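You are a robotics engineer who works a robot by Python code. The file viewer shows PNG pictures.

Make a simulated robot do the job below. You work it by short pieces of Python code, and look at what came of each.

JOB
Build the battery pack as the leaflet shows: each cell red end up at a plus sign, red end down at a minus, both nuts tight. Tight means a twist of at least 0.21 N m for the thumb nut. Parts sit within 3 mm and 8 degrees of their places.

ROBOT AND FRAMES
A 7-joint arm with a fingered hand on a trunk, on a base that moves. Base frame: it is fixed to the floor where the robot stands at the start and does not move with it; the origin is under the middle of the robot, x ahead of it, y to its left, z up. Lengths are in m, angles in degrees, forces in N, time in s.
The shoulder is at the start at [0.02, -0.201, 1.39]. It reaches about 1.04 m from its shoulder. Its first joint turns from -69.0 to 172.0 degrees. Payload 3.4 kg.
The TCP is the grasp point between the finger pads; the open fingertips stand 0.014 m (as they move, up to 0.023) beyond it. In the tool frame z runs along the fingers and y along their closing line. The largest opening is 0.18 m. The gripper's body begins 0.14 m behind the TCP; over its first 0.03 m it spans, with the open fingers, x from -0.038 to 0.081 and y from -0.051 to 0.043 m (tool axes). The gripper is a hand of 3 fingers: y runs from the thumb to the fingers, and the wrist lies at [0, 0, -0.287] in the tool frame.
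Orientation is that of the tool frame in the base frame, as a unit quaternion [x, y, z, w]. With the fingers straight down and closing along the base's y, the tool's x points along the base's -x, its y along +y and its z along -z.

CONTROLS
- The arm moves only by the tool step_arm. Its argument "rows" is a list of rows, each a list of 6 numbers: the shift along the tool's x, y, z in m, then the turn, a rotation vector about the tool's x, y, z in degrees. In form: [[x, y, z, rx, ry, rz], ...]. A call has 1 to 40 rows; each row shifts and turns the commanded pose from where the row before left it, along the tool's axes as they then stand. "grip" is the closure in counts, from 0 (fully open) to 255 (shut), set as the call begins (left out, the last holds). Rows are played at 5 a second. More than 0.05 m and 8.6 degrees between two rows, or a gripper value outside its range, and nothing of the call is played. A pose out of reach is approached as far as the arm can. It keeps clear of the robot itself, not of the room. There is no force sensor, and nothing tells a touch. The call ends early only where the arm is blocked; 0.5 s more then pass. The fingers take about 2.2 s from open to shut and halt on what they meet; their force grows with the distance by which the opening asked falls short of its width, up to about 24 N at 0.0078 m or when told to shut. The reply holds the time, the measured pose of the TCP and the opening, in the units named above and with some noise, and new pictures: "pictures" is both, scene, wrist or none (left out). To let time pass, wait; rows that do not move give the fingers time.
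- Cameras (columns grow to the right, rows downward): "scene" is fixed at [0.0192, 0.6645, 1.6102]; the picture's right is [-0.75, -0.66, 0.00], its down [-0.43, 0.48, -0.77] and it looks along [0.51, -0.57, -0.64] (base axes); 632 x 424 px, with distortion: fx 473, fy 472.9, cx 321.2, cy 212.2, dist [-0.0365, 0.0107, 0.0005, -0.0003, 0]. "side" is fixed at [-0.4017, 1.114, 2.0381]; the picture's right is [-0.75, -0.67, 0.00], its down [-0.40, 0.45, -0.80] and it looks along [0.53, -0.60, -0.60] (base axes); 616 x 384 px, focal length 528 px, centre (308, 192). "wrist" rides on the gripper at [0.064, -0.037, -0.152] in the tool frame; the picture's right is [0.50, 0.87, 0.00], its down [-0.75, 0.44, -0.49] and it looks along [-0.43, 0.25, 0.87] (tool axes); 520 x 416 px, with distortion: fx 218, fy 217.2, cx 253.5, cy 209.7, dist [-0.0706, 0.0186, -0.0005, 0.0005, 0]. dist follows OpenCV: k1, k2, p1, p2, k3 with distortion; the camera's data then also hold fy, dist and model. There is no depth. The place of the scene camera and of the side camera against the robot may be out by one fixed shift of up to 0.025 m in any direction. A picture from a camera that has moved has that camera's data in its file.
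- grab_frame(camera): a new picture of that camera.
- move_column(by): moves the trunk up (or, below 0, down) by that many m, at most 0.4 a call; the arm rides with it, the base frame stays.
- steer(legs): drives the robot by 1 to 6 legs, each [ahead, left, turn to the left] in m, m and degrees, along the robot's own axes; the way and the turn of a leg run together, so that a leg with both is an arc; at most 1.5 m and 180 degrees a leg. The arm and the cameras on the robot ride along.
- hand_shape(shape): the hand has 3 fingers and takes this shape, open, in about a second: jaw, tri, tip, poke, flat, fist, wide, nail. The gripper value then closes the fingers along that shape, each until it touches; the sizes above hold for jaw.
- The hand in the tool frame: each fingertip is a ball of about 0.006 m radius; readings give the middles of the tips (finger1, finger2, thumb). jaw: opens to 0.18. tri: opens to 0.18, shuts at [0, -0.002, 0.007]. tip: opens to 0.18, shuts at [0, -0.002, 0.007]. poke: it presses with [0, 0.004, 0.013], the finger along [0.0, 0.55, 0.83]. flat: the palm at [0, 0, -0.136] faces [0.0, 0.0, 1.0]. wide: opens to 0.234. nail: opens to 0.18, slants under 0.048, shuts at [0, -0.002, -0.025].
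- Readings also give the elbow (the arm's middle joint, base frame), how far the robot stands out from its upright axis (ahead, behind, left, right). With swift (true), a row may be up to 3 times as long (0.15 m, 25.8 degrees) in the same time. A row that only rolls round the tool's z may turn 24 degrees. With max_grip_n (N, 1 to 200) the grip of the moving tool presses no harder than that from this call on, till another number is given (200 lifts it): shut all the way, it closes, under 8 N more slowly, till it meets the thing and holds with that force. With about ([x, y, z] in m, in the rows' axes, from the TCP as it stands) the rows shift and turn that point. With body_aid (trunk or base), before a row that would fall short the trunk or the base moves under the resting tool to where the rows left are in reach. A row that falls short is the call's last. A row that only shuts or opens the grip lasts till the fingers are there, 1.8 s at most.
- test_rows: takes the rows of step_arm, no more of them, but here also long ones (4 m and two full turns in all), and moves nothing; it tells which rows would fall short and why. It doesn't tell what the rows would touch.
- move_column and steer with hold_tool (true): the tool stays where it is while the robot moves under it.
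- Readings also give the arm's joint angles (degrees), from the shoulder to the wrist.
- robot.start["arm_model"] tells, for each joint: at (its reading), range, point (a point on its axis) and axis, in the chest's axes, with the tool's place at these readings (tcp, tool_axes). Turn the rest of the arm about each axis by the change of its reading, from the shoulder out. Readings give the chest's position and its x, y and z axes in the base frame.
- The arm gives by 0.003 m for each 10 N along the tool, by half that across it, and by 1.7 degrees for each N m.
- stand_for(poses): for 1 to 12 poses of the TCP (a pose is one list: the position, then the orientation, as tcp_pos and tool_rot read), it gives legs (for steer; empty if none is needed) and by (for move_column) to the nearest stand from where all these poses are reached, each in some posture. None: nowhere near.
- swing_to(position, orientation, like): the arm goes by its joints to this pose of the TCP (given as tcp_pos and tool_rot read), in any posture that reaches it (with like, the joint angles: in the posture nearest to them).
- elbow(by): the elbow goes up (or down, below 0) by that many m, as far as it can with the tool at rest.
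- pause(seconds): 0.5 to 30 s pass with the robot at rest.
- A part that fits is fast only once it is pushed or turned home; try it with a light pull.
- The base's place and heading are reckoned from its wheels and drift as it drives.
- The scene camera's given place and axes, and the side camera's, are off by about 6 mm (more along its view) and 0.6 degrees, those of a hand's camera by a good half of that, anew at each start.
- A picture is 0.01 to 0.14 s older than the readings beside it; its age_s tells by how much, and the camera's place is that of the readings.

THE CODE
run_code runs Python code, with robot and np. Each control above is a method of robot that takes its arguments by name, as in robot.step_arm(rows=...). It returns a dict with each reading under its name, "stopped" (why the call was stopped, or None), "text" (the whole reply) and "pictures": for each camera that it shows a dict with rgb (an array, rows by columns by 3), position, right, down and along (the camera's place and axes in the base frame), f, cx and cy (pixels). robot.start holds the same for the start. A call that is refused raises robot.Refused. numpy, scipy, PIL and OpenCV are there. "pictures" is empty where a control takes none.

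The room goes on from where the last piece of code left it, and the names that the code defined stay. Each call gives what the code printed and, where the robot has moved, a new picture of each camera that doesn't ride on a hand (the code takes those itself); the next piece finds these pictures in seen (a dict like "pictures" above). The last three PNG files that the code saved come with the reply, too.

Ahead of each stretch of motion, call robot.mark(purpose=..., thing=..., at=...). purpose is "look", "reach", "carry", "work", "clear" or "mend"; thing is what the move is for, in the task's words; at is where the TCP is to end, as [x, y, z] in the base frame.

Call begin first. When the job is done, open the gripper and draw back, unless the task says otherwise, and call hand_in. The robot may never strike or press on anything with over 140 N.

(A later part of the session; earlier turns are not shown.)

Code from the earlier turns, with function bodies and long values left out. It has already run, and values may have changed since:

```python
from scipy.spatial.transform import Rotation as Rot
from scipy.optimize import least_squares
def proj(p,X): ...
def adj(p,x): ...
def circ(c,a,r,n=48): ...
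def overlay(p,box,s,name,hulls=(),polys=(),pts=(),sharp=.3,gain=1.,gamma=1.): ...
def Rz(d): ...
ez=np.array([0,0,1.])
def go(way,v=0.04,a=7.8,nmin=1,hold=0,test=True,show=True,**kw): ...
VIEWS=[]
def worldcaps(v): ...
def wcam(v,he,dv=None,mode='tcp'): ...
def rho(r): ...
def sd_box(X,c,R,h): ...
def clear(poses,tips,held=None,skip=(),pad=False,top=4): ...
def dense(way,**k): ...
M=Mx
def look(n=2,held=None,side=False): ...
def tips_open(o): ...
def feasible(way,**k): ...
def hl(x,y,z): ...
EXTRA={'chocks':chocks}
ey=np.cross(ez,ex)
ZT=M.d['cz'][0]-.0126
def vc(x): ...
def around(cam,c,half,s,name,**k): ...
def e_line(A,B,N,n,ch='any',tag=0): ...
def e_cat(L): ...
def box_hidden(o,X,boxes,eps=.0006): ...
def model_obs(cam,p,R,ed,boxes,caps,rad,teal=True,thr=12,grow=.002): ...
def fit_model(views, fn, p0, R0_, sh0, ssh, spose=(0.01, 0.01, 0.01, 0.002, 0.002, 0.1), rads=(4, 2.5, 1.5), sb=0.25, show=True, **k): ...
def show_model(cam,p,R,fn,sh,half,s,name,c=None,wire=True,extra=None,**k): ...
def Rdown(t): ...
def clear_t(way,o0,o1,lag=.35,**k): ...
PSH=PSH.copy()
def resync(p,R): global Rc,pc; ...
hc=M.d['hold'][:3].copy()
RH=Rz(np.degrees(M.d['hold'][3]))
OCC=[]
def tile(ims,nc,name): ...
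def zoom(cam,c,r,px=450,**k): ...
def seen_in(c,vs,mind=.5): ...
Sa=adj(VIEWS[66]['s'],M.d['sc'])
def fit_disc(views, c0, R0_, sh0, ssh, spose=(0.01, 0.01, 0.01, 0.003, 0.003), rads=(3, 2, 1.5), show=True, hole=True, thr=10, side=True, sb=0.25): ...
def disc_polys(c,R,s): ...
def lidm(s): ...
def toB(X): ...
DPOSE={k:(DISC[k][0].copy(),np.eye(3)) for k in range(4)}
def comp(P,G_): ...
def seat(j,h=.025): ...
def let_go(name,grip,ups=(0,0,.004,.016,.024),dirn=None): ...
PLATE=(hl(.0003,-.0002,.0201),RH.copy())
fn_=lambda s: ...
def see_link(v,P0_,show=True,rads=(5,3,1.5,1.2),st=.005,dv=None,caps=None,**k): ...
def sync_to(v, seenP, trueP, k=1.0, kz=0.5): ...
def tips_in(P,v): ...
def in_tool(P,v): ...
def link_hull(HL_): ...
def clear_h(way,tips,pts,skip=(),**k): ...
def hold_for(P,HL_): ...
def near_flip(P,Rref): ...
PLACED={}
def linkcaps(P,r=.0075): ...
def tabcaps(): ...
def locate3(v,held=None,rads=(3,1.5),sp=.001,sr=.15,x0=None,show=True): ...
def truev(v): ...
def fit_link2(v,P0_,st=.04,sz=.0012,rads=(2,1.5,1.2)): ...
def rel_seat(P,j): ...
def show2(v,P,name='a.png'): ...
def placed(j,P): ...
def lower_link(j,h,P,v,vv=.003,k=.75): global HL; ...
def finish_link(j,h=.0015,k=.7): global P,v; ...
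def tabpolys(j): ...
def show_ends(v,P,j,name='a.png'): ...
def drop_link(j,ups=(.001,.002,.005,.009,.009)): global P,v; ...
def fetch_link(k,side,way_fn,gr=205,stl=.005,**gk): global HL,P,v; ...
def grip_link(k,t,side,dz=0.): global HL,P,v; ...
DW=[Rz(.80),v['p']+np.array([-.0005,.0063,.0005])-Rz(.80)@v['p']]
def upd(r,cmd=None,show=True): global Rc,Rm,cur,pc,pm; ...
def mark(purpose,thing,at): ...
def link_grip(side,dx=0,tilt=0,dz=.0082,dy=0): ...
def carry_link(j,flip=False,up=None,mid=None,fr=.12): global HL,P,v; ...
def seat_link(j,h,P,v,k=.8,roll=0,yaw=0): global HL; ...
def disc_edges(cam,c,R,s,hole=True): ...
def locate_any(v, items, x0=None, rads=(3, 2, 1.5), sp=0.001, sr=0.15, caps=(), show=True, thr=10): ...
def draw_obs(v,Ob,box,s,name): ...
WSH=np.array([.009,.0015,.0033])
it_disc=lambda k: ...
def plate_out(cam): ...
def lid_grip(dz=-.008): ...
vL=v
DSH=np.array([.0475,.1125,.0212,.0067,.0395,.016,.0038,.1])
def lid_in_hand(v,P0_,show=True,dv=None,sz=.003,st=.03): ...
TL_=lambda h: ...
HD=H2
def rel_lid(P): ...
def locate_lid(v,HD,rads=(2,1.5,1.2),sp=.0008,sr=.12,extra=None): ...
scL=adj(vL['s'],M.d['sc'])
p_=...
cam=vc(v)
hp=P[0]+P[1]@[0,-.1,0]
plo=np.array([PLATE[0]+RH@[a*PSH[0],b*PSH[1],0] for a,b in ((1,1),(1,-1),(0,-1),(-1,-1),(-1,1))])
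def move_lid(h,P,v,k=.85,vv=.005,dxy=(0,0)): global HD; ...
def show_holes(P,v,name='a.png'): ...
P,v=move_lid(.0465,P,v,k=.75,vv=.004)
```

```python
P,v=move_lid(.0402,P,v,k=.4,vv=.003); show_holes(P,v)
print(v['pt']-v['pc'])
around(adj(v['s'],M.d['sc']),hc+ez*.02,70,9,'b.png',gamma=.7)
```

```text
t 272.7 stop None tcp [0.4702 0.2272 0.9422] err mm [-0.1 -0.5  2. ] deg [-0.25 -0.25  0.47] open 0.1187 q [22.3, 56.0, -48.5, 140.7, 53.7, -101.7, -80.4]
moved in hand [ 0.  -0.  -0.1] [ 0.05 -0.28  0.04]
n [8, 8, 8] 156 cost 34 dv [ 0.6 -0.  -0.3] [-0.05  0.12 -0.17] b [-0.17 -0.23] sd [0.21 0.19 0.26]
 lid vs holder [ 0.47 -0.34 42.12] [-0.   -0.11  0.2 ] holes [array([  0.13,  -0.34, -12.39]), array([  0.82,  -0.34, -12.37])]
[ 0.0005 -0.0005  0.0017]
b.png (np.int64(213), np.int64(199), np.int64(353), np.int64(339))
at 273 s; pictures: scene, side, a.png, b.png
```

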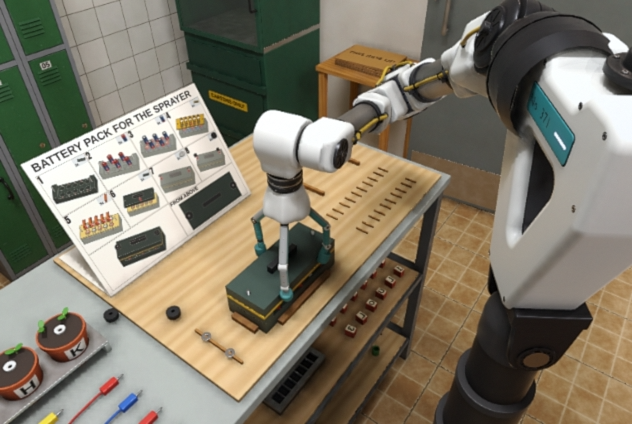

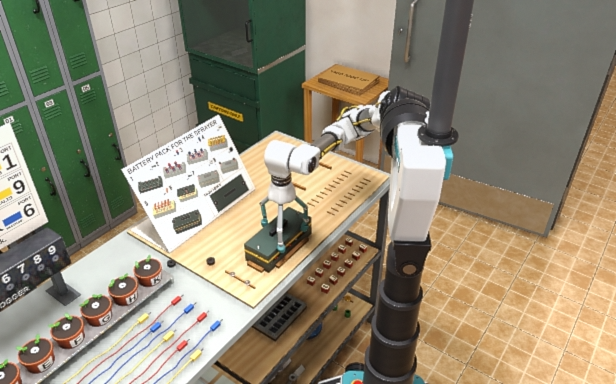

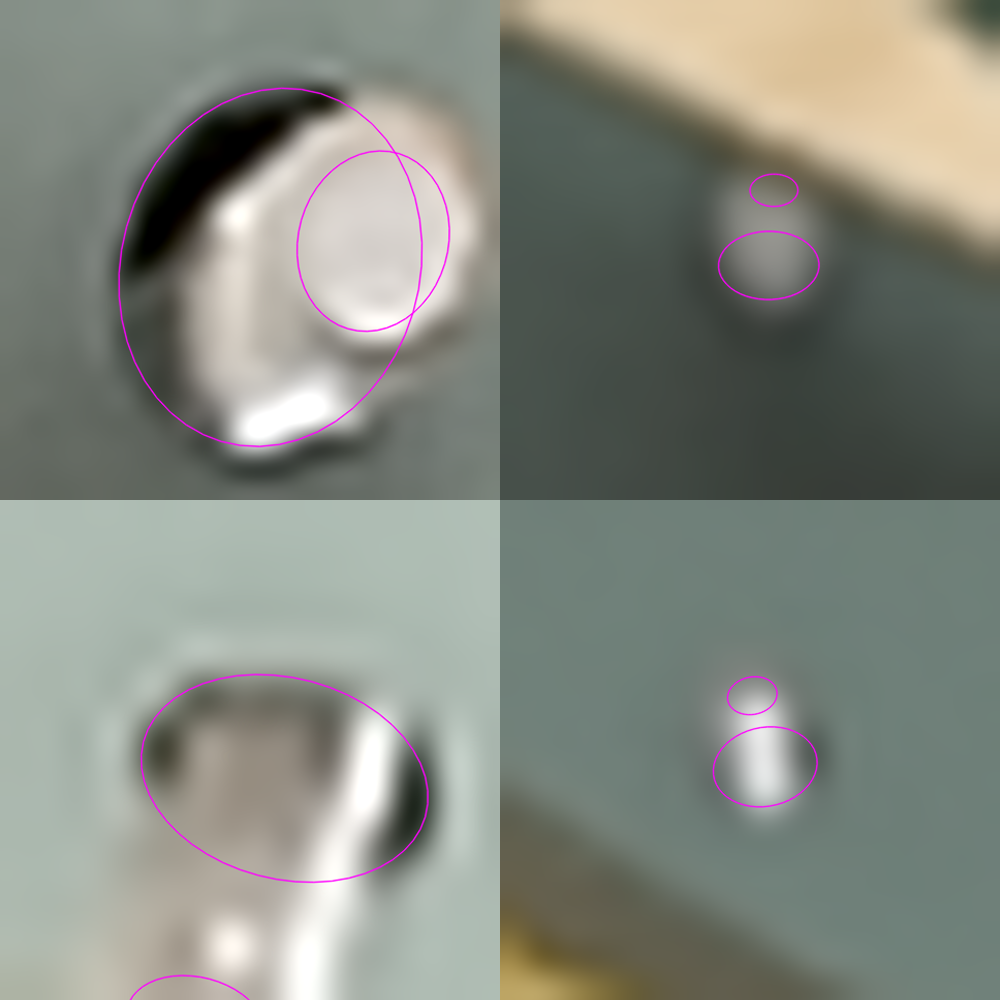

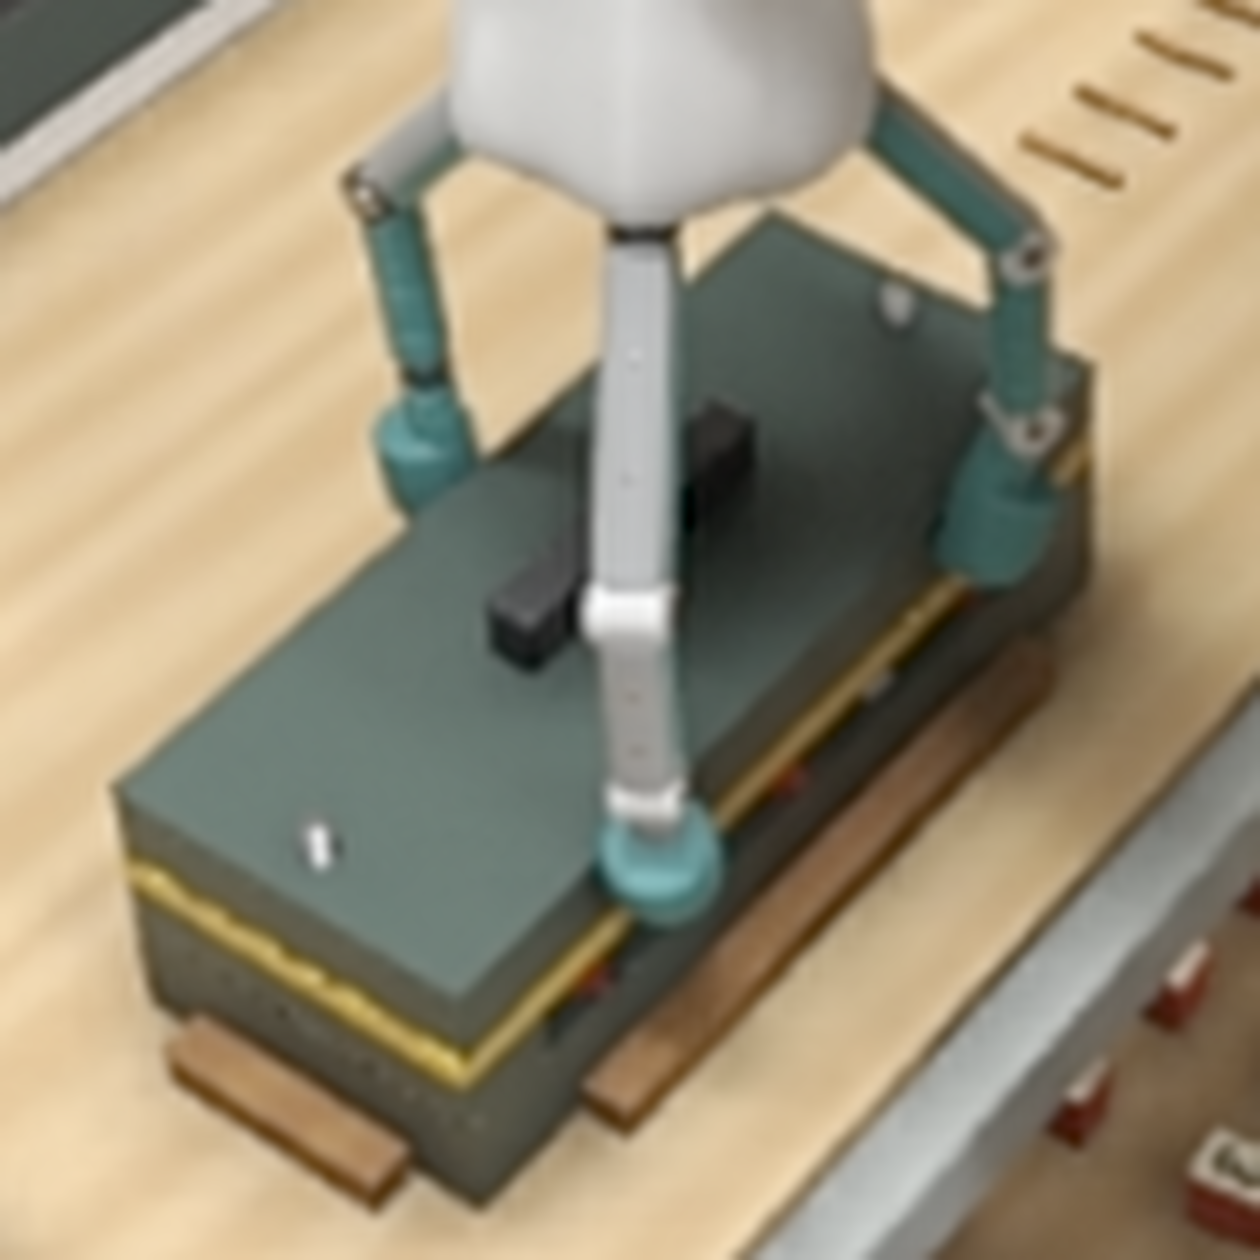

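```python
resync(v['pt'],v['Rt']); LID=[P[0].copy(),P[1].copy()]
r=let_go('lid',52,ups=(.0008,.001,.006,.018,.018))
v=look(6)
P=lid_in_hand(v,LID,st=.005); P=locate_lid(v,in_tool(P,v)); vD=v
show_model(vc(v),*P,lidm,DSH,210,3,'a.png',extra=dict(hulls=[np.r_[circ(hl(0,s*.1,.042),ez,.003),circ(hl(0,s*.1,.0505),ez,.002)] for s in (1,-1)]))
for s in (-1,1): print(s,feasible([(hl(0,s*.1,.085),Rc),(hl(0,s*.1,.058),Rc)]))
print(cur['chest position'],cur['robot x, y, heading'],cur['stands out'])
```

```text
t 275.2 stop None tcp [0.4683 0.2272 0.9856] err mm [-2.5  0.1 -0.1] deg [ 0.13 -0.03  0.41] open 0.1439 q [18.0, 49.2, -35.3, 144.0, 56.7, -114.3, -82.2]
n [194] cost 60 p [0.489  0.2294 0.9447] yaw 5.91 tilt [-0.1  -0.11] sd [0.03 0.06 0.1  1.33 2.18 0.51] b [0.   0.11 0.   0.  ]
n [28, 28, 28] 165 cost 44 dv [ 1.   0.  -0.8] [-0.02  0.07 -0.21] b [-0.15 -0.24] sd [0.21 0.21 0.23]
 lid vs holder [ 0.7  -0.6  41.75] [ 0.08 -0.04  0.37] holes [array([  0.06,  -0.59, -12.61]), array([  1.35,  -0.59, -12.9 ])]
-1 (False, 'would fall short: row 1, 2, 3 (row 1: joint 4, 6 at its end (1 is at the shoulder); short by 0.023 m and 0.0 degrees; another posture of the arm reaches the last pose; with body_aid the robot looks for a place from which the rows are in reach)')
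1 (True, 'every row is in reach')
[0.0633, 0.1818, 1.3896] [0.0544, 0.184, 37.2] [0.43, 0.276, 0.269, 0.568]
at 275 s; pictures: scene, side, a.png
```

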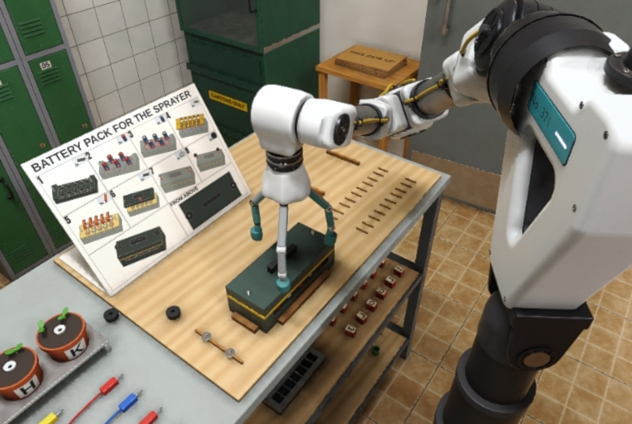

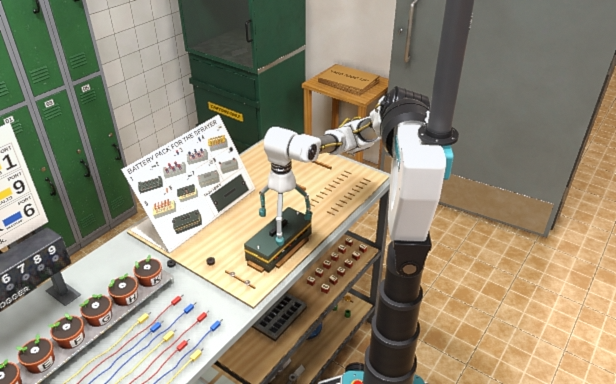

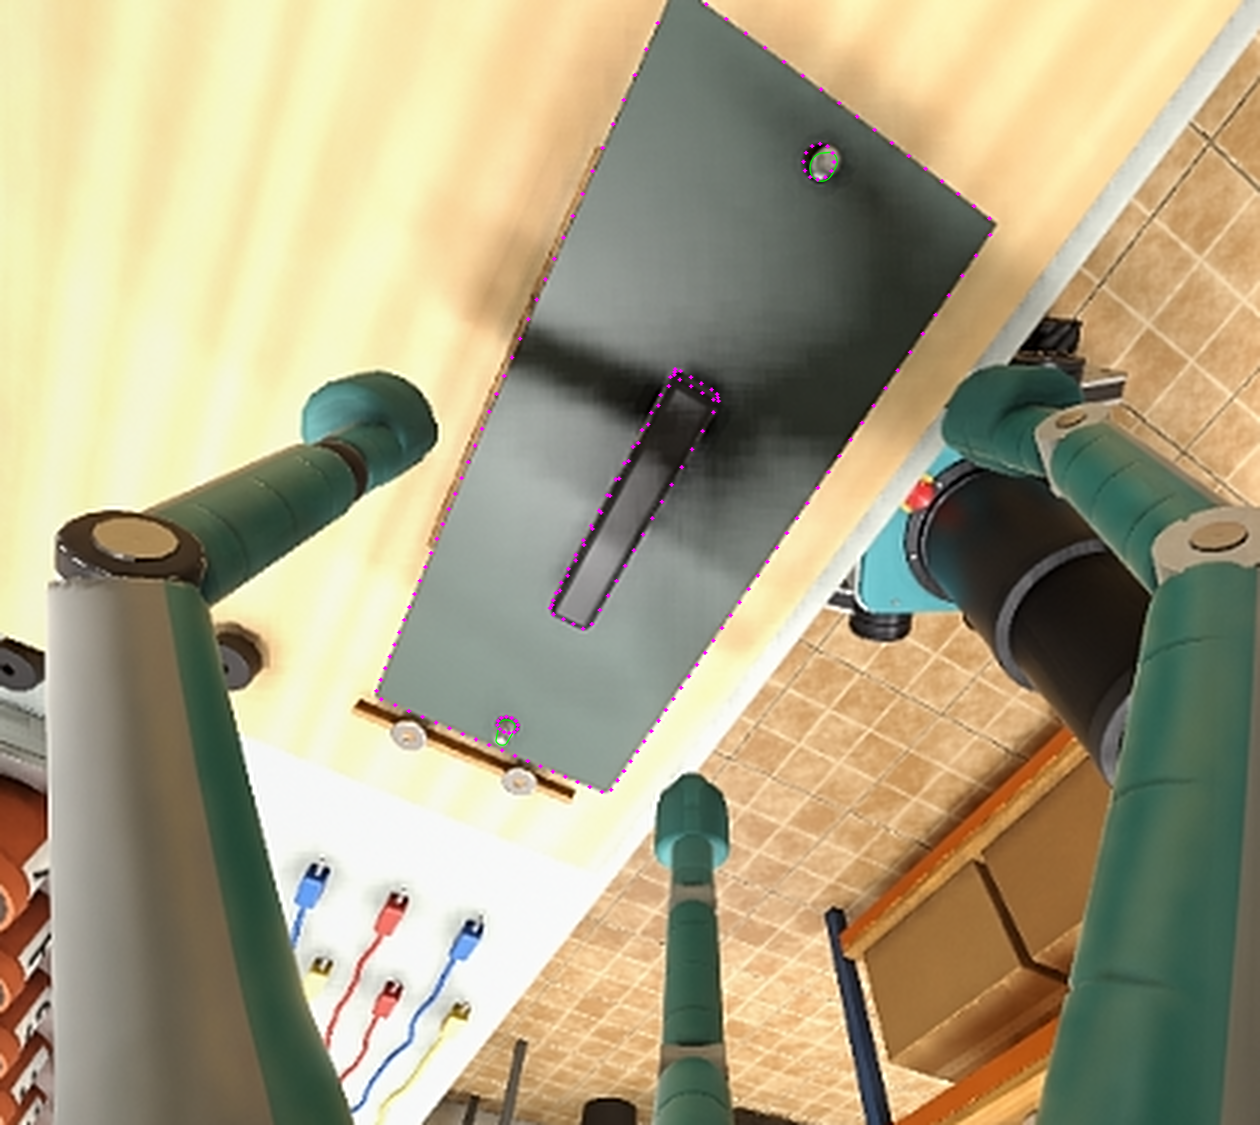

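```python
LID=[P[0].copy(),Rz(np.degrees(np.arctan2(P[1][1,0],P[1][0,0])))]
mark('reach','washer',DPOSE[0][0]+ez*.007)
p_before=(v['pt'].copy(),v['Rt'].copy())
r=upd(robot.steer(legs=[[0.053,0.126,-18]],hold_tool=True)); print(r['text'])
v=look(5,side=True)
it_lid=lambda:(*LID,lambda cam:lidm(DSH),.5)
x0=np.r_[p_before[0]-v['p'],Rot.from_matrix(p_before[1]@v['R'].T).as_rotvec()]; print(np.round(x0[:3]*1e3,1),np.degrees(x0[3:]))
show_model(wcam(v,M.d['he'],np.zeros(6)),*LID,lidm,DSH,210,3,'a.png')
```

```text
t 278.6 stop None tcp [0.4689 0.228  0.9841] err mm [0. 0. 0.] deg [0. 0. 0.] open 0.1439 q [21.3, 52.4, -37.0, 140.9, 59.0, -110.7, -101.6]
time: 278.6
tcp_pos: [0.4693, 0.222, 0.9836]
tool_rot: [0.738, -0.674, 0.003, 0.003]
opening: 0.1439
shape: jaw
fingertips: [[0.0665, 0.0385, 0.0079], [-0.0681, 0.0388, 0.0071], [-0.0003, -0.0779, 0.0083]]
joint angles: [21.3, 52.4, -37.0, 140.9, 59.0, -110.7, -101.6]
elbow: [0.335, -0.0969, 1.1653]
trunk travel left (down, up): [-0.496, 0.047]
robot x, y, heading: [0.0458, 0.3227, 19.4]
stands out: [0.458, 0.288, 0.264, 0.58]
chest position: [0.0488, 0.3176, 1.3893]
chest axes: [[0.9433, 0.3318, -0.003], [-0.3318, 0.9433, 0.0041], [0.0042, -0.0029, 1.0]]
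[ 0.4 -0.8  0.7] [0.3019 0.0938 0.0316]
at 279 s; pictures: scene, side, a.png
```

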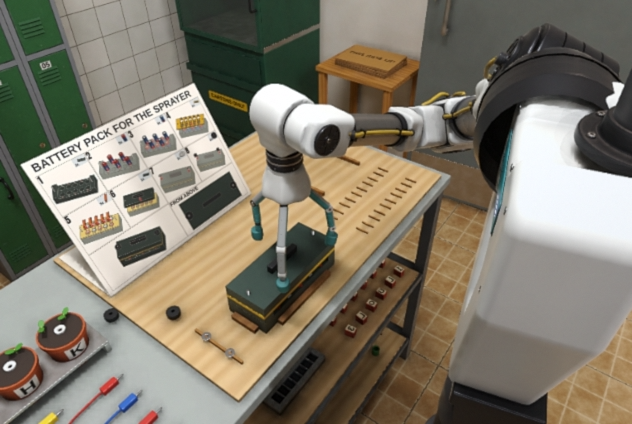

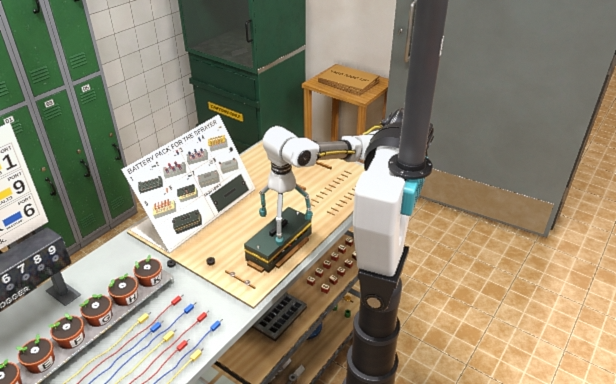

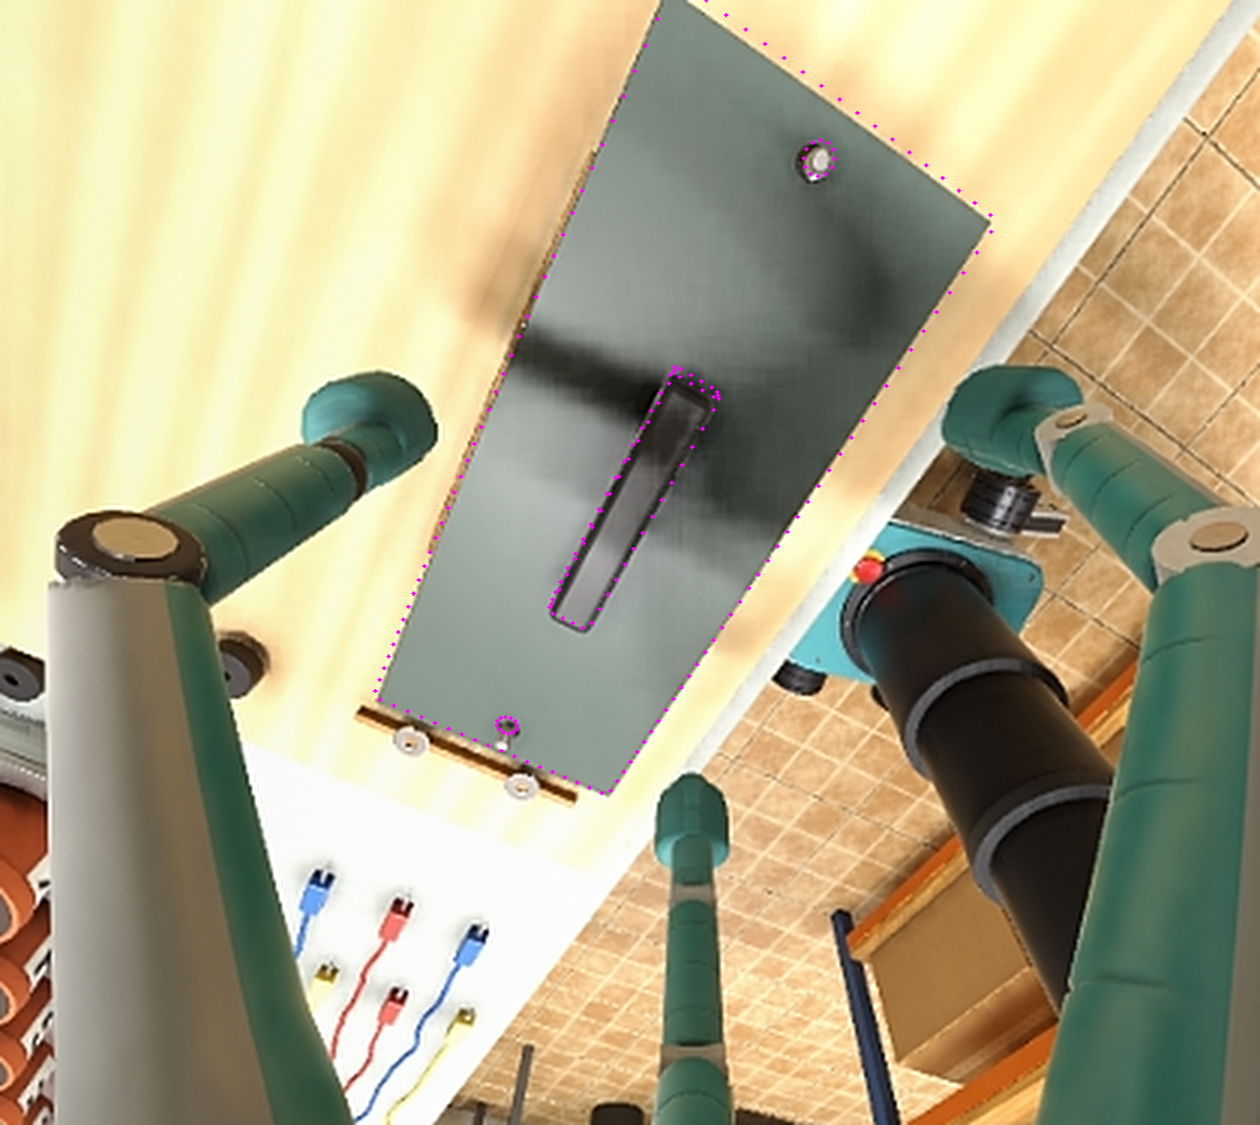

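```python
items=[it_lid()]+[it_disc(k) for k in range(4)]
x=locate_any(v,items,rads=(5,4,3,2,1.5),sp=.003,sr=.6,thr=8)
x=locate_any(v,items,x0=x*[1,1,0,0,0,1],rads=(2,1.5),sp=.001,sr=.15,thr=8)
Rn=Rz(np.degrees(x[5])); tn=v['p']+x[:3]*[1,1,.3]-Rn@v['p']; DW=[Rn@DW[0],Rn@DW[1]+tn]
vt_=(v['pt'].copy(),v['Rt'].copy()); upd(cur); resync(*vt_)
def stickm(s):
    a,b,h=s; Ls=[]
    for u in (1,-1):
        for z in (0,h):
            for x0_,x1_ in ((-a,-.042),(-.018,.018),(.042,a)): Ls.append(e_line([x0_,u*b,z],[x1_,u*b,z],[0,u,0],8))
            Ls.append(e_line([u*a,-b,z],[u*a,b,z],[u,0,0],2))
    return e_cat(Ls),[(np.array([0,0,h/2]),np.array([a,b,h/2])-.0001)]
cS=(DPOSE[0][0]+DPOSE[1][0])/2*[1,1,0]+ez*ZT
ids=[i for D_1,i in seen_in(cS+ez*.004,VIEWS,.55) if 'dv' in VIEWS[i]][:16]; print(ids)
pS_,RS_,sS_=fit_model([(vc(VIEWS[i]),worldcaps(VIEWS[i])+VIEWS[i]['extra']) for i in ids],stickm,cS,RH,np.array([.055,.0025,.007]),np.array([.005,.001,.002]),spose=(.004,.002,.0002,.001,.001,.02),rads=(2.5,2,1.5,1.2))
tile([show_model(vc(VIEWS[i]),pS_,RS_,stickm,sS_,70,5,'tmp.jpg') for i in ids[:4]],2,'a.png')
for k in (0,1):
    c,R,s=fit_disc([(vc(VIEWS[i]),worldcaps(VIEWS[i])) for i in ids]+[(Sa,[])],DPOSE[k][0],np.eye(3),WSH,np.array([.0005,.0005,.0005]),rads=(2,1.5,1.2)); print(RS_.T@(c-pS_))
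```

```text
loc n [190, 29, 28, 26] cost 57 dv [ 0.2 -1.3  0.3] [-0.05 -0.08 -0.66] sd [0.07 0.11 0.14] true-cmd [ 0.2 -1.3  0.3]
loc n [189, 29, 28, 26] cost 55 dv [ 0.2 -1.3  0.3] [-0.04 -0.06 -0.66] sd [0.07 0.1  0.13] true-cmd [ 0.2 -1.3  0.3]
t 278.6 stop None tcp [0.4691 0.2267 0.9842] err mm [0. 0. 0.] deg [0. 0. 0.] open 0.1439 q [21.3, 52.4, -37.0, 140.9, 59.0, -110.7, -101.6]
[7, 32, 8, 6, 31, 33, 50, 30, 110, 84, 85, 86, 38, 49, 83, 5]
n [73, 78, 74, 77, 78, 78, 78, 78, 47, 48, 47, 47, 72, 78, 49, 68] cost 395 p [0.4772 0.4144 0.8723] yaw 5.50 tilt [0.01 0.01] sd [0.09 0.09 0.1  1.   0.91 0.88] b [0. 0. 0. 0.]
shape [59.31  2.27  7.23] +- [0.09 0.02 0.05]
n [42, 30, 42, 42, 30, 30, 30, 31, 41, 30, 42, 30] cost 114 c [0.5072 0.4175 0.8812] tilt [-0.1  0. ] shape [8.83 0.89 2.6 ] sd [0.09 0.11 0.14 2.88 2.9  0.12 0.15 0.23] b [0.07 0.23]
[0.0301 0.0002 0.0089]
n [41, 41, 41, 41, 41, 41, 41, 41, 34, 36, 36, 41, 41, 37, 42, 39] cost 283 c [0.4471 0.4112 0.8816] tilt [-0.1 -0.2] shape [8.72 0.6  3.22] sd [0.03 0.05 0.06 2.82 2.78 0.07 0.1  0.11] b [ 0.2  -0.08]
[-0.0303 -0.0002  0.0093]
at 279 s; pictures: a.png
```

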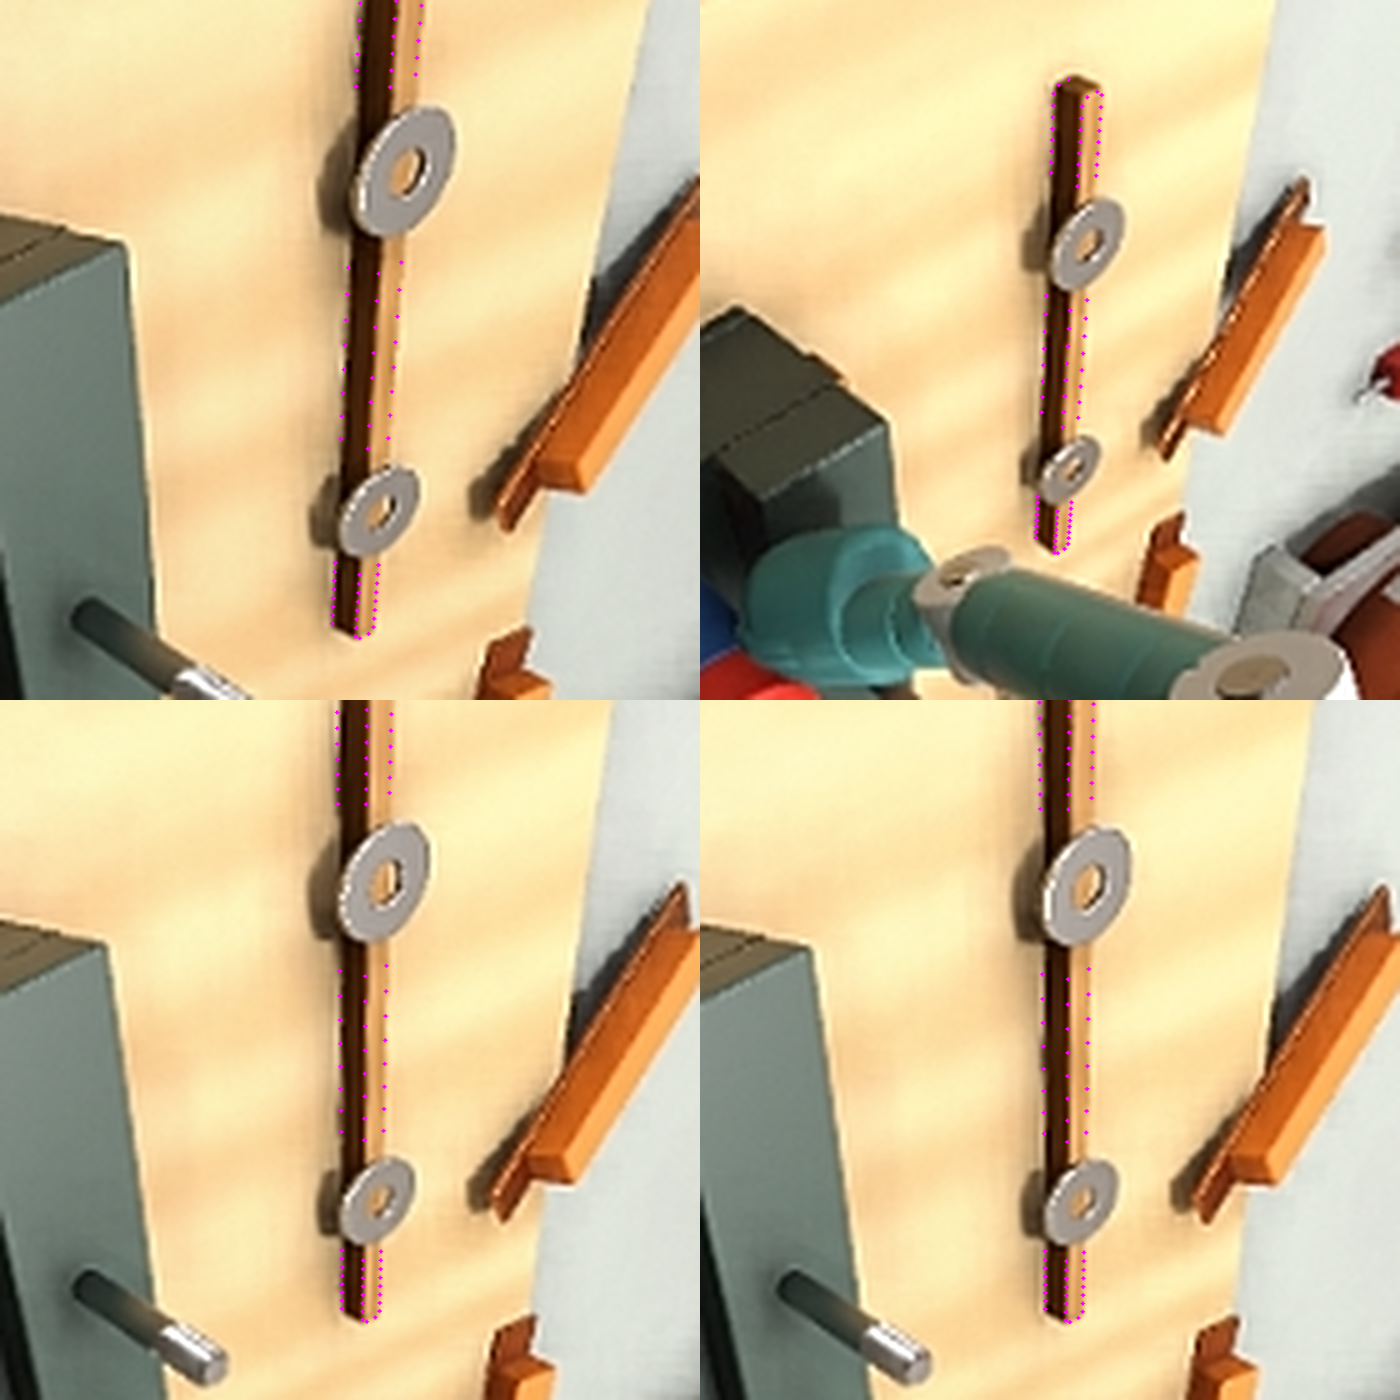

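```python
DPOSE[0]=(np.array([.5072,.4175,.8813]),np.eye(3)); DPOSE[1]=(np.array([.4472,.4116,.8813]),np.eye(3)); WSH=np.array([.0089,.0014,.0032])
STICK=(np.array([.4772,.4145,ZT]),RH.copy()); EXTRA['stick']=lambda X:sd_box(X,STICK[0]+ez*.0036,RH,np.array([.06,.0023,.0036]))
EXTRA['jig']=lambda X:sd_box(X,hl(0,.119,0)*[1,1,0]+ez*(ZT+.005),RH,np.array([.032,.006,.005]))
def washer_grip(k,sgn): return DPOSE[k][0]+ez*(.007-.0004)-sgn*ey*.0006,Rdown(sgn*ey)
for k in (0,1):
    for sgn in (1,-1):
        g_=washer_grip(k,sgn)
        mid=[(pc+ez*.005+(g_[0]-pc)*[.4,.4,0],Rz(sgn*45)@Rc),(g_[0]+ez*.09-(g_[0]-pc)*[.02,.02,0],g_[1]),(g_[0]+ez*.025,g_[1]),g_]
        print(k,sgn,feasible(mid)[1][:150],[(a,float(b)) for a,b,c in clear(dense(mid)[-14:],tips_open(.03),top=5)])
```

```text
0 1 every row is in reach [('board', 2.3), ('stick', 2.6), ('washer0', 5.5), ('table', 14.3), ('washer1', 23.5)]
0 -1 every row is in reach [('board', 2.3), ('stick', 3.0), ('washer0', 5.5), ('lid', 8.0), ('holder', 13.4)]
1 1 every row is in reach [('board', 2.3), ('stick', 2.9), ('washer1', 5.5), ('table', 14.3), ('washer0', 23.7)]
1 -1 every row is in reach [('board', 2.3), ('stick', 2.7), ('washer1', 5.5), ('lid', 8.1), ('holder', 13.1)]
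at 279 s; pictures: scene, side
```

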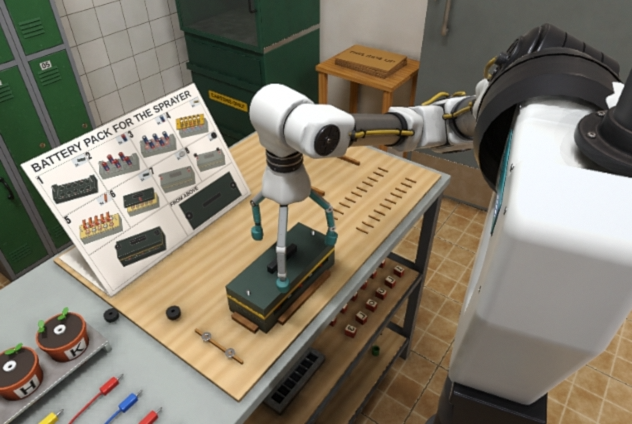

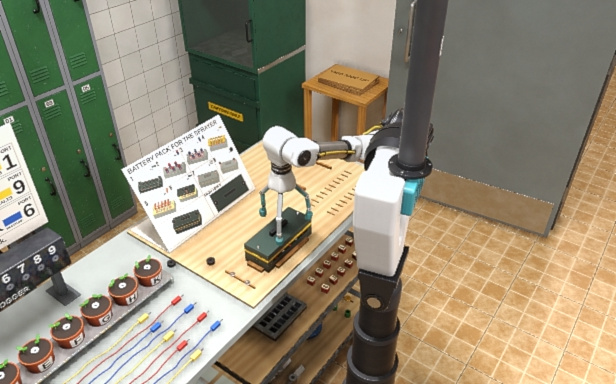

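```python
def land_items(skip=()):
    it=[it_lid()]+[it_disc(k) for k in DPOSE if k not in skip]+[(*STICK,lambda cam:stickm([.0595,.0023,.0072]),.6)]
    return it
g_=washer_grip(0,-1)
way=[(pc+ez*.004+(g_[0]-pc)*[.45,.45,0],Rz(-45)@Rc),(g_[0]+ez*.085+ey*.004,g_[1]),(g_[0]+ez*.022,g_[1],.02)]
c=clear_t(way,.144,.03); print(c); assert c[0][1][0]>4
mark('reach','washer',g_[0])
r=go(way,grip=212,hold=1); print(r['fingertips'])
v=look(5); locate_any(v,land_items(),thr=8,sp=.0012,sr=.2)
c,R,s=fit_disc([(vc(v),worldcaps(truev(v)))],DPOSE[0][0],np.eye(3),WSH,np.array([.0005,.0003,.0005]),spose=(.003,.003,.0002,.003,.003),rads=(2.5,1.5,1.2))
draw_obs(v,locate_any.Ob,(0,0,520,416),2,'a.png')
tile([zoom(vc(v),c,.02,600,polys=disc_polys(c,R,s))],1,'b.png')
```

```text
[('lid', (14.0, 44)), ('washer0', (18.4, 44)), ('stick', (18.8, 44)), ('holder', (19.6, 44))]
t 282.3 stop None tcp [0.5099 0.4171 0.9079] err mm [ 2.7 -0.9 -2. ] deg [-0.1  -0.23 -0.03] open 0.0297 q [52.4, 33.9, -77.3, 115.1, 57.7, -94.3, 0.8]
[[0.0182, 0.0111, 0.0068], [-0.0181, 0.0109, 0.0071], [0.0004, -0.0222, 0.0073]]
loc n [57, 25, 30, 27, 25, 70] cost 46 dv [-1.2 -0.2  1.2] [0.11 0.18 0.12] sd [0.08 0.04 0.11] true-cmd [ 1.5 -1.2 -0.8]
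n [36] cost 9 c [0.5071 0.4173 0.8813] tilt [-0. -0.] shape [8.8  1.36 3.31] sd [0.11 0.1  0.2  3.   3.   0.22 0.28 0.22] b [0.   0.02]
at 282 s; pictures: scene, side, a.png, b.png
```

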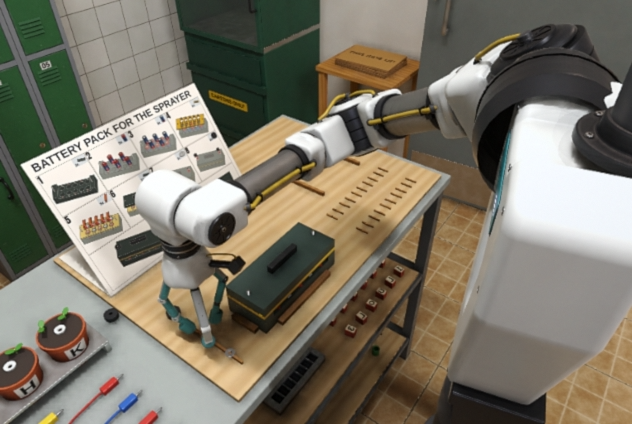

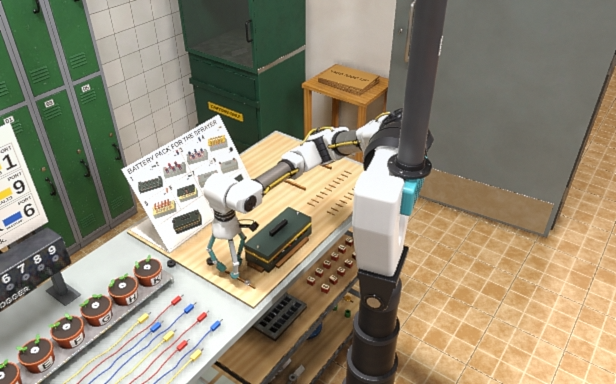

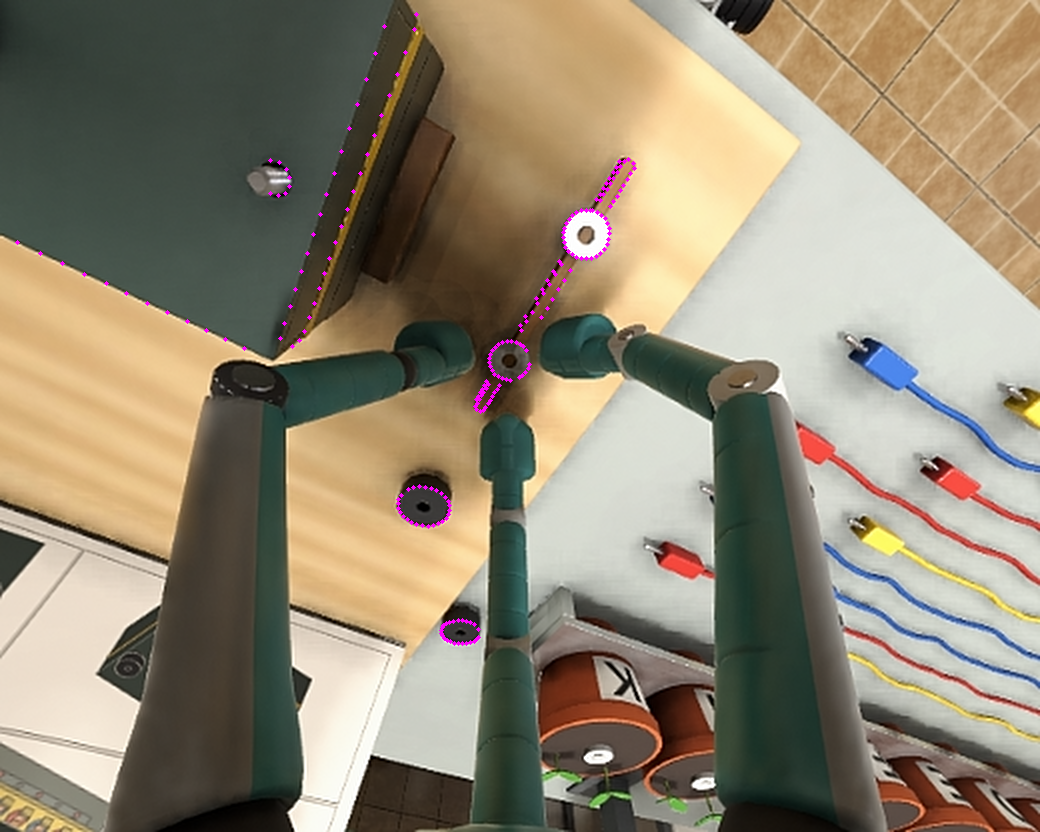

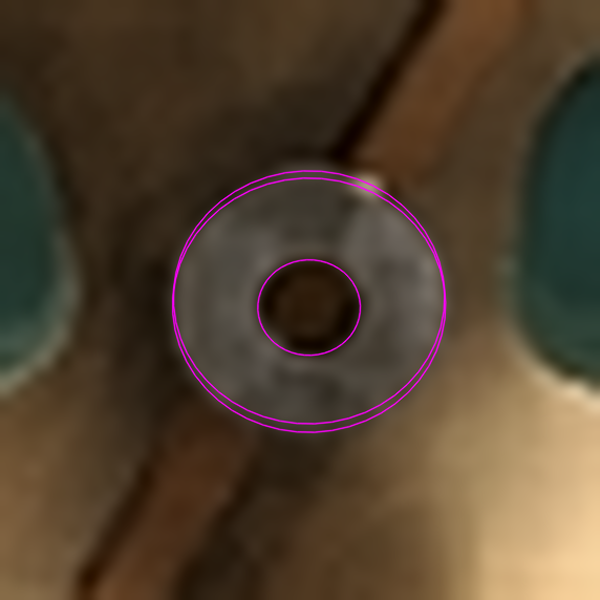

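```python
def washer_state(v,k):
    locate_any(v,land_items(),thr=8,sp=.0012,sr=.2)
    c,R,s=fit_disc([(vc(v),worldcaps(truev(v)))],DPOSE[k][0],np.eye(3),WSH,np.array([.0002,.0002,.0003]),spose=(.003,.003,.0002,.003,.003),rads=(2,1.5,1.2))
    off=RH.T@(v['pt']+v['Rt']@[0,0,.007]-c); print('tip centre vs washer top',np.round(off*1e3,2))
    tile([zoom(vc(v),c,.025,600,polys=disc_polys(c,R,s))],1,'b.png')
    return c,off
resync(v['pt'],v['Rt'])
g_=(g_[0]+(c-DPOSE[0][0])*[1,1,0],g_[1])
r=go([(g_[0]+ez*.008+(pc-g_[0])*[.25,.25,0],g_[1],.007),(g_[0]+(pc-g_[0])*[.25,.25,0]+ez*.0003,g_[1],.004)],v=.008)
v=look(5); c,off=washer_state(v,0)
```

```text
t 283.5 stop None tcp [0.5066 0.419  0.8892] err mm [-0.8  1.4  1. ] deg [ 0.01 -0.11 -0.03] open 0.0297 q [51.0, 33.3, -78.4, 113.4, 55.8, -92.5, 0.2]
loc n [47, 29, 30, 27, 27, 60] cost 40 dv [-0.2 -0.5 -0. ] [0.04 0.1  0.16] sd [0.07 0.04 0.09] true-cmd [-1.   0.9  0.9]
n [42] cost 9 c [0.5072 0.4173 0.8813] tilt [0. 0.] shape [8.91 1.32 3.29] sd [0.11 0.09 0.2  2.99 2.99 0.15 0.19 0.19] b [-0.01  0.05]
tip centre vs washer top [-0.64  1.23  0.84]
at 283 s; pictures: scene, side, b.png
```

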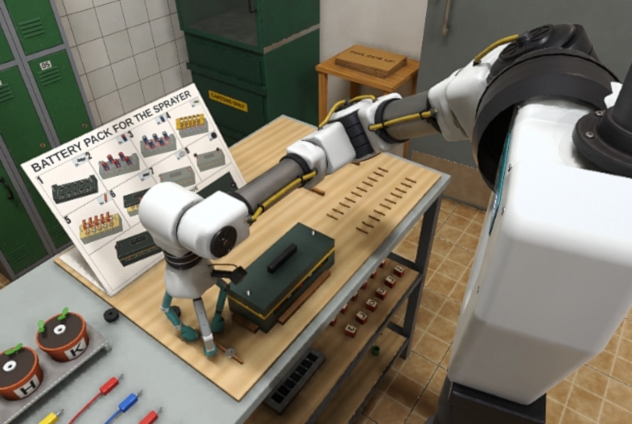

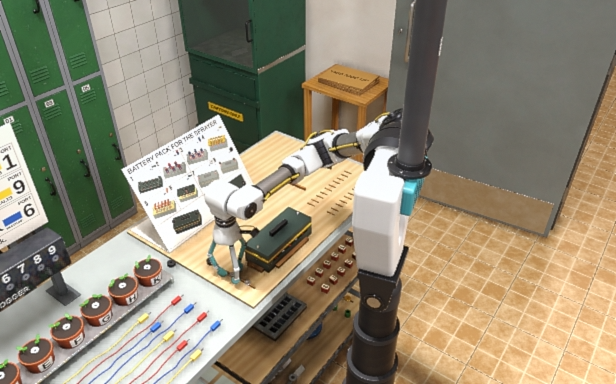

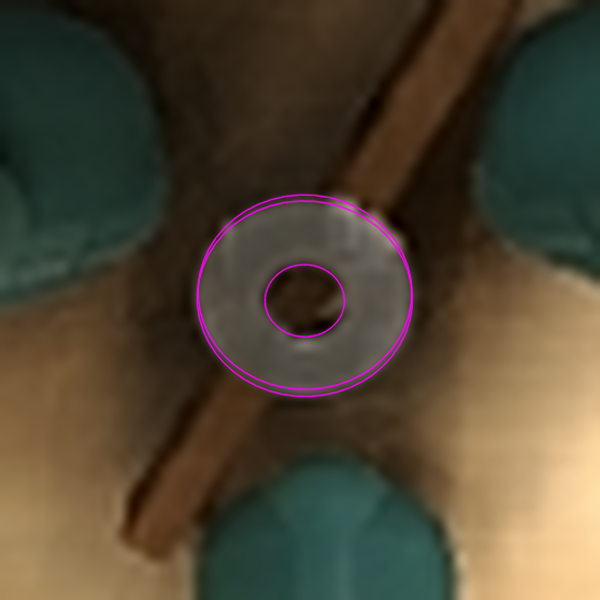

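```python
def trim_washer(off,k,want=np.array([0,.0005,-.0006])):
    global v
    resync(v['pt'],v['Rt']); d=RH@((want-off)*[.75,.75,1])
    go([(pc+d,Rc)],v=.003)
    v=look(4); return washer_state(v,k)
c,off=trim_washer(off,0)
assert np.abs(off[:2]-[0,.0005]).max()<.0009 and -.0018<off[2]<.0002
resync(v['pt'],v['Rt'])
r=upd(robot.step_arm(rows=[[0]*6],grip=240,max_grip_n=6),(pc,Rc)); print(r['fingertips'])
v=look(5); locate_any(v,land_items(skip=[0]),thr=8,sp=.0012,sr=.2)
c,R,s=fit_disc([(vc(v),worldcaps(truev(v)))],c,np.eye(3),WSH,np.array([.0001,.0001,.0002]),spose=(.003,.003,.001,.05,.05),rads=(2,1.5,1.2))
print('in tool',np.round(v['Rt'].T@(c-v['pt'])*1e3,2))
tile([zoom(vc(v),c,.02,600,gamma=.7),zoom(vc(v),c,.02,600,polys=disc_polys(c,R,s),gamma=.7)],2,'b.png')
```

```text
t 284.2 stop None tcp [0.5054 0.4178 0.8883] err mm [-1.5 -0.2  0.6] deg [-0.04 -0.1  -0.16] open 0.0297 q [50.9, 33.3, -78.5, 113.2, 55.7, -92.4, 0.1]
loc n [47, 29, 30, 26, 27, 59] cost 37 dv [ 0.9  0.3 -0.9] [0.05 0.1  0.16] sd [0.07 0.04 0.08] true-cmd [-0.6  0.1 -0.3]
n [42] cost 5 c [0.5071 0.4173 0.8813] tilt [0. 0.] shape [8.9  1.29 3.27] sd [0.11 0.09 0.2  2.99 2.99 0.15 0.19 0.18] b [-0.01  0.02]
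tip centre vs washer top [-0.7   0.88 -0.89]
t 285.7 stop None tcp [0.5079 0.4189 0.8905] err mm [1.6 0.8 3.1] deg [-0.05 -0.21 -0.16] open 0.011 q [50.9, 33.3, -78.4, 113.3, 55.8, -92.4, 0.1]
[[0.0058, 0.004, 0.005], [-0.005, 0.0036, 0.0052], [0.0004, -0.0083, 0.0058]]
loc n [56, 31, 26, 27, 50] cost 38 dv [-1.3  0.1 -2. ] [0.1  0.16 0.17] sd [0.07 0.04 0.08] true-cmd [0.3 1.  1.1]
n [] cost 0 c [0.5071 0.4173 0.8813] tilt [0. 0.] shape [8.9 1.4 3.2] sd [ 3.   3.   1.  50.  50.   0.1  0.1  0.2] b [0. 0.]
in tool [-0.25 -1.82  7.21]
at 286 s; pictures: scene, side, b.png
```

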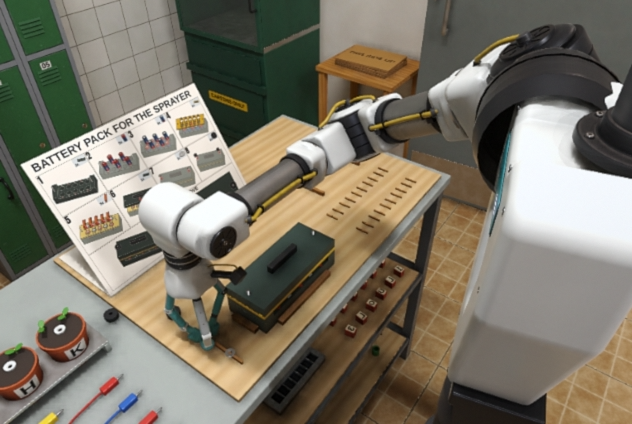

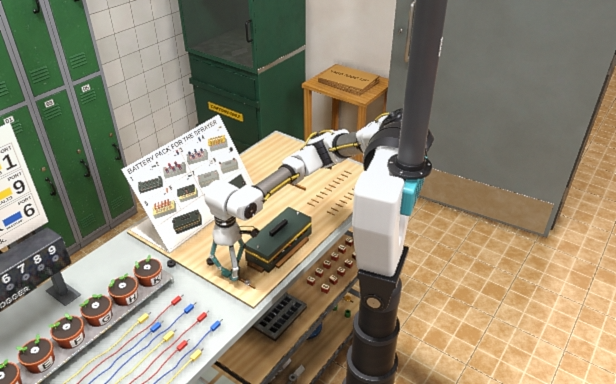

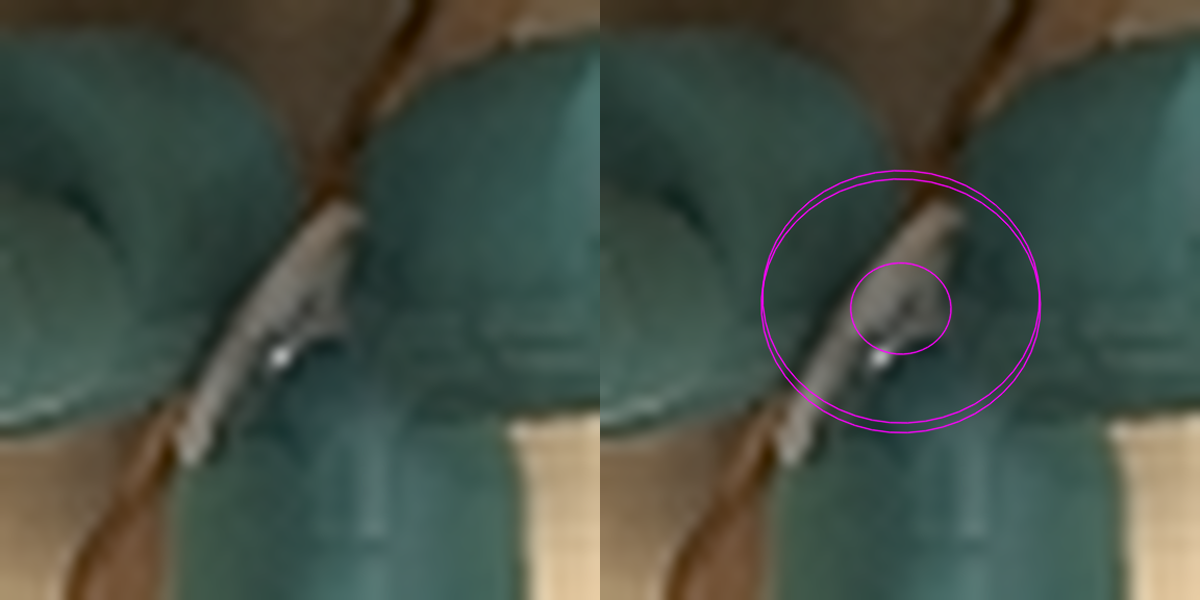

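```python
v=look(10,side=True); locate_any(v,land_items(skip=[0]),thr=8,sp=.0012,sr=.2); vM=v
cam=vc(v); sc_=adj(v['s'],M.d['sc']); c0=DPOSE[0][0]
tw=v['pt']+v['tips']@v['Rt'].T; print(np.round((tw-STICK[0])@RH*1e3,1))
u=proj(cam,c0); box=tuple(int(t) for t in (u[0]-22,u[1]-22,u[0]+22,u[1]+22)); print(box)
overlay(cam,box,28,'a.png',gamma=.6,sharp=0)
tile([zoom(sc_,c0,.04,700,gamma=.7),zoom(sc_,c0,.04,700,gamma=.7,polys=[circ(t_,sc_['along'],.006) for t_ in tw])],2,'b.png')
```

```text
loc n [56, 31, 26, 27, 50] cost 39 dv [-1.3  0.1 -2. ] [0.1  0.16 0.17] sd [0.07 0.04 0.08] true-cmd [0.3 1.  1.1]
[[24.   5.8 11.1]
 [34.8  5.5 10.9]
 [29.4 -6.5 10.3]]
(228, 168, 272, 212)
at 286 s; pictures: a.png, b.png
```

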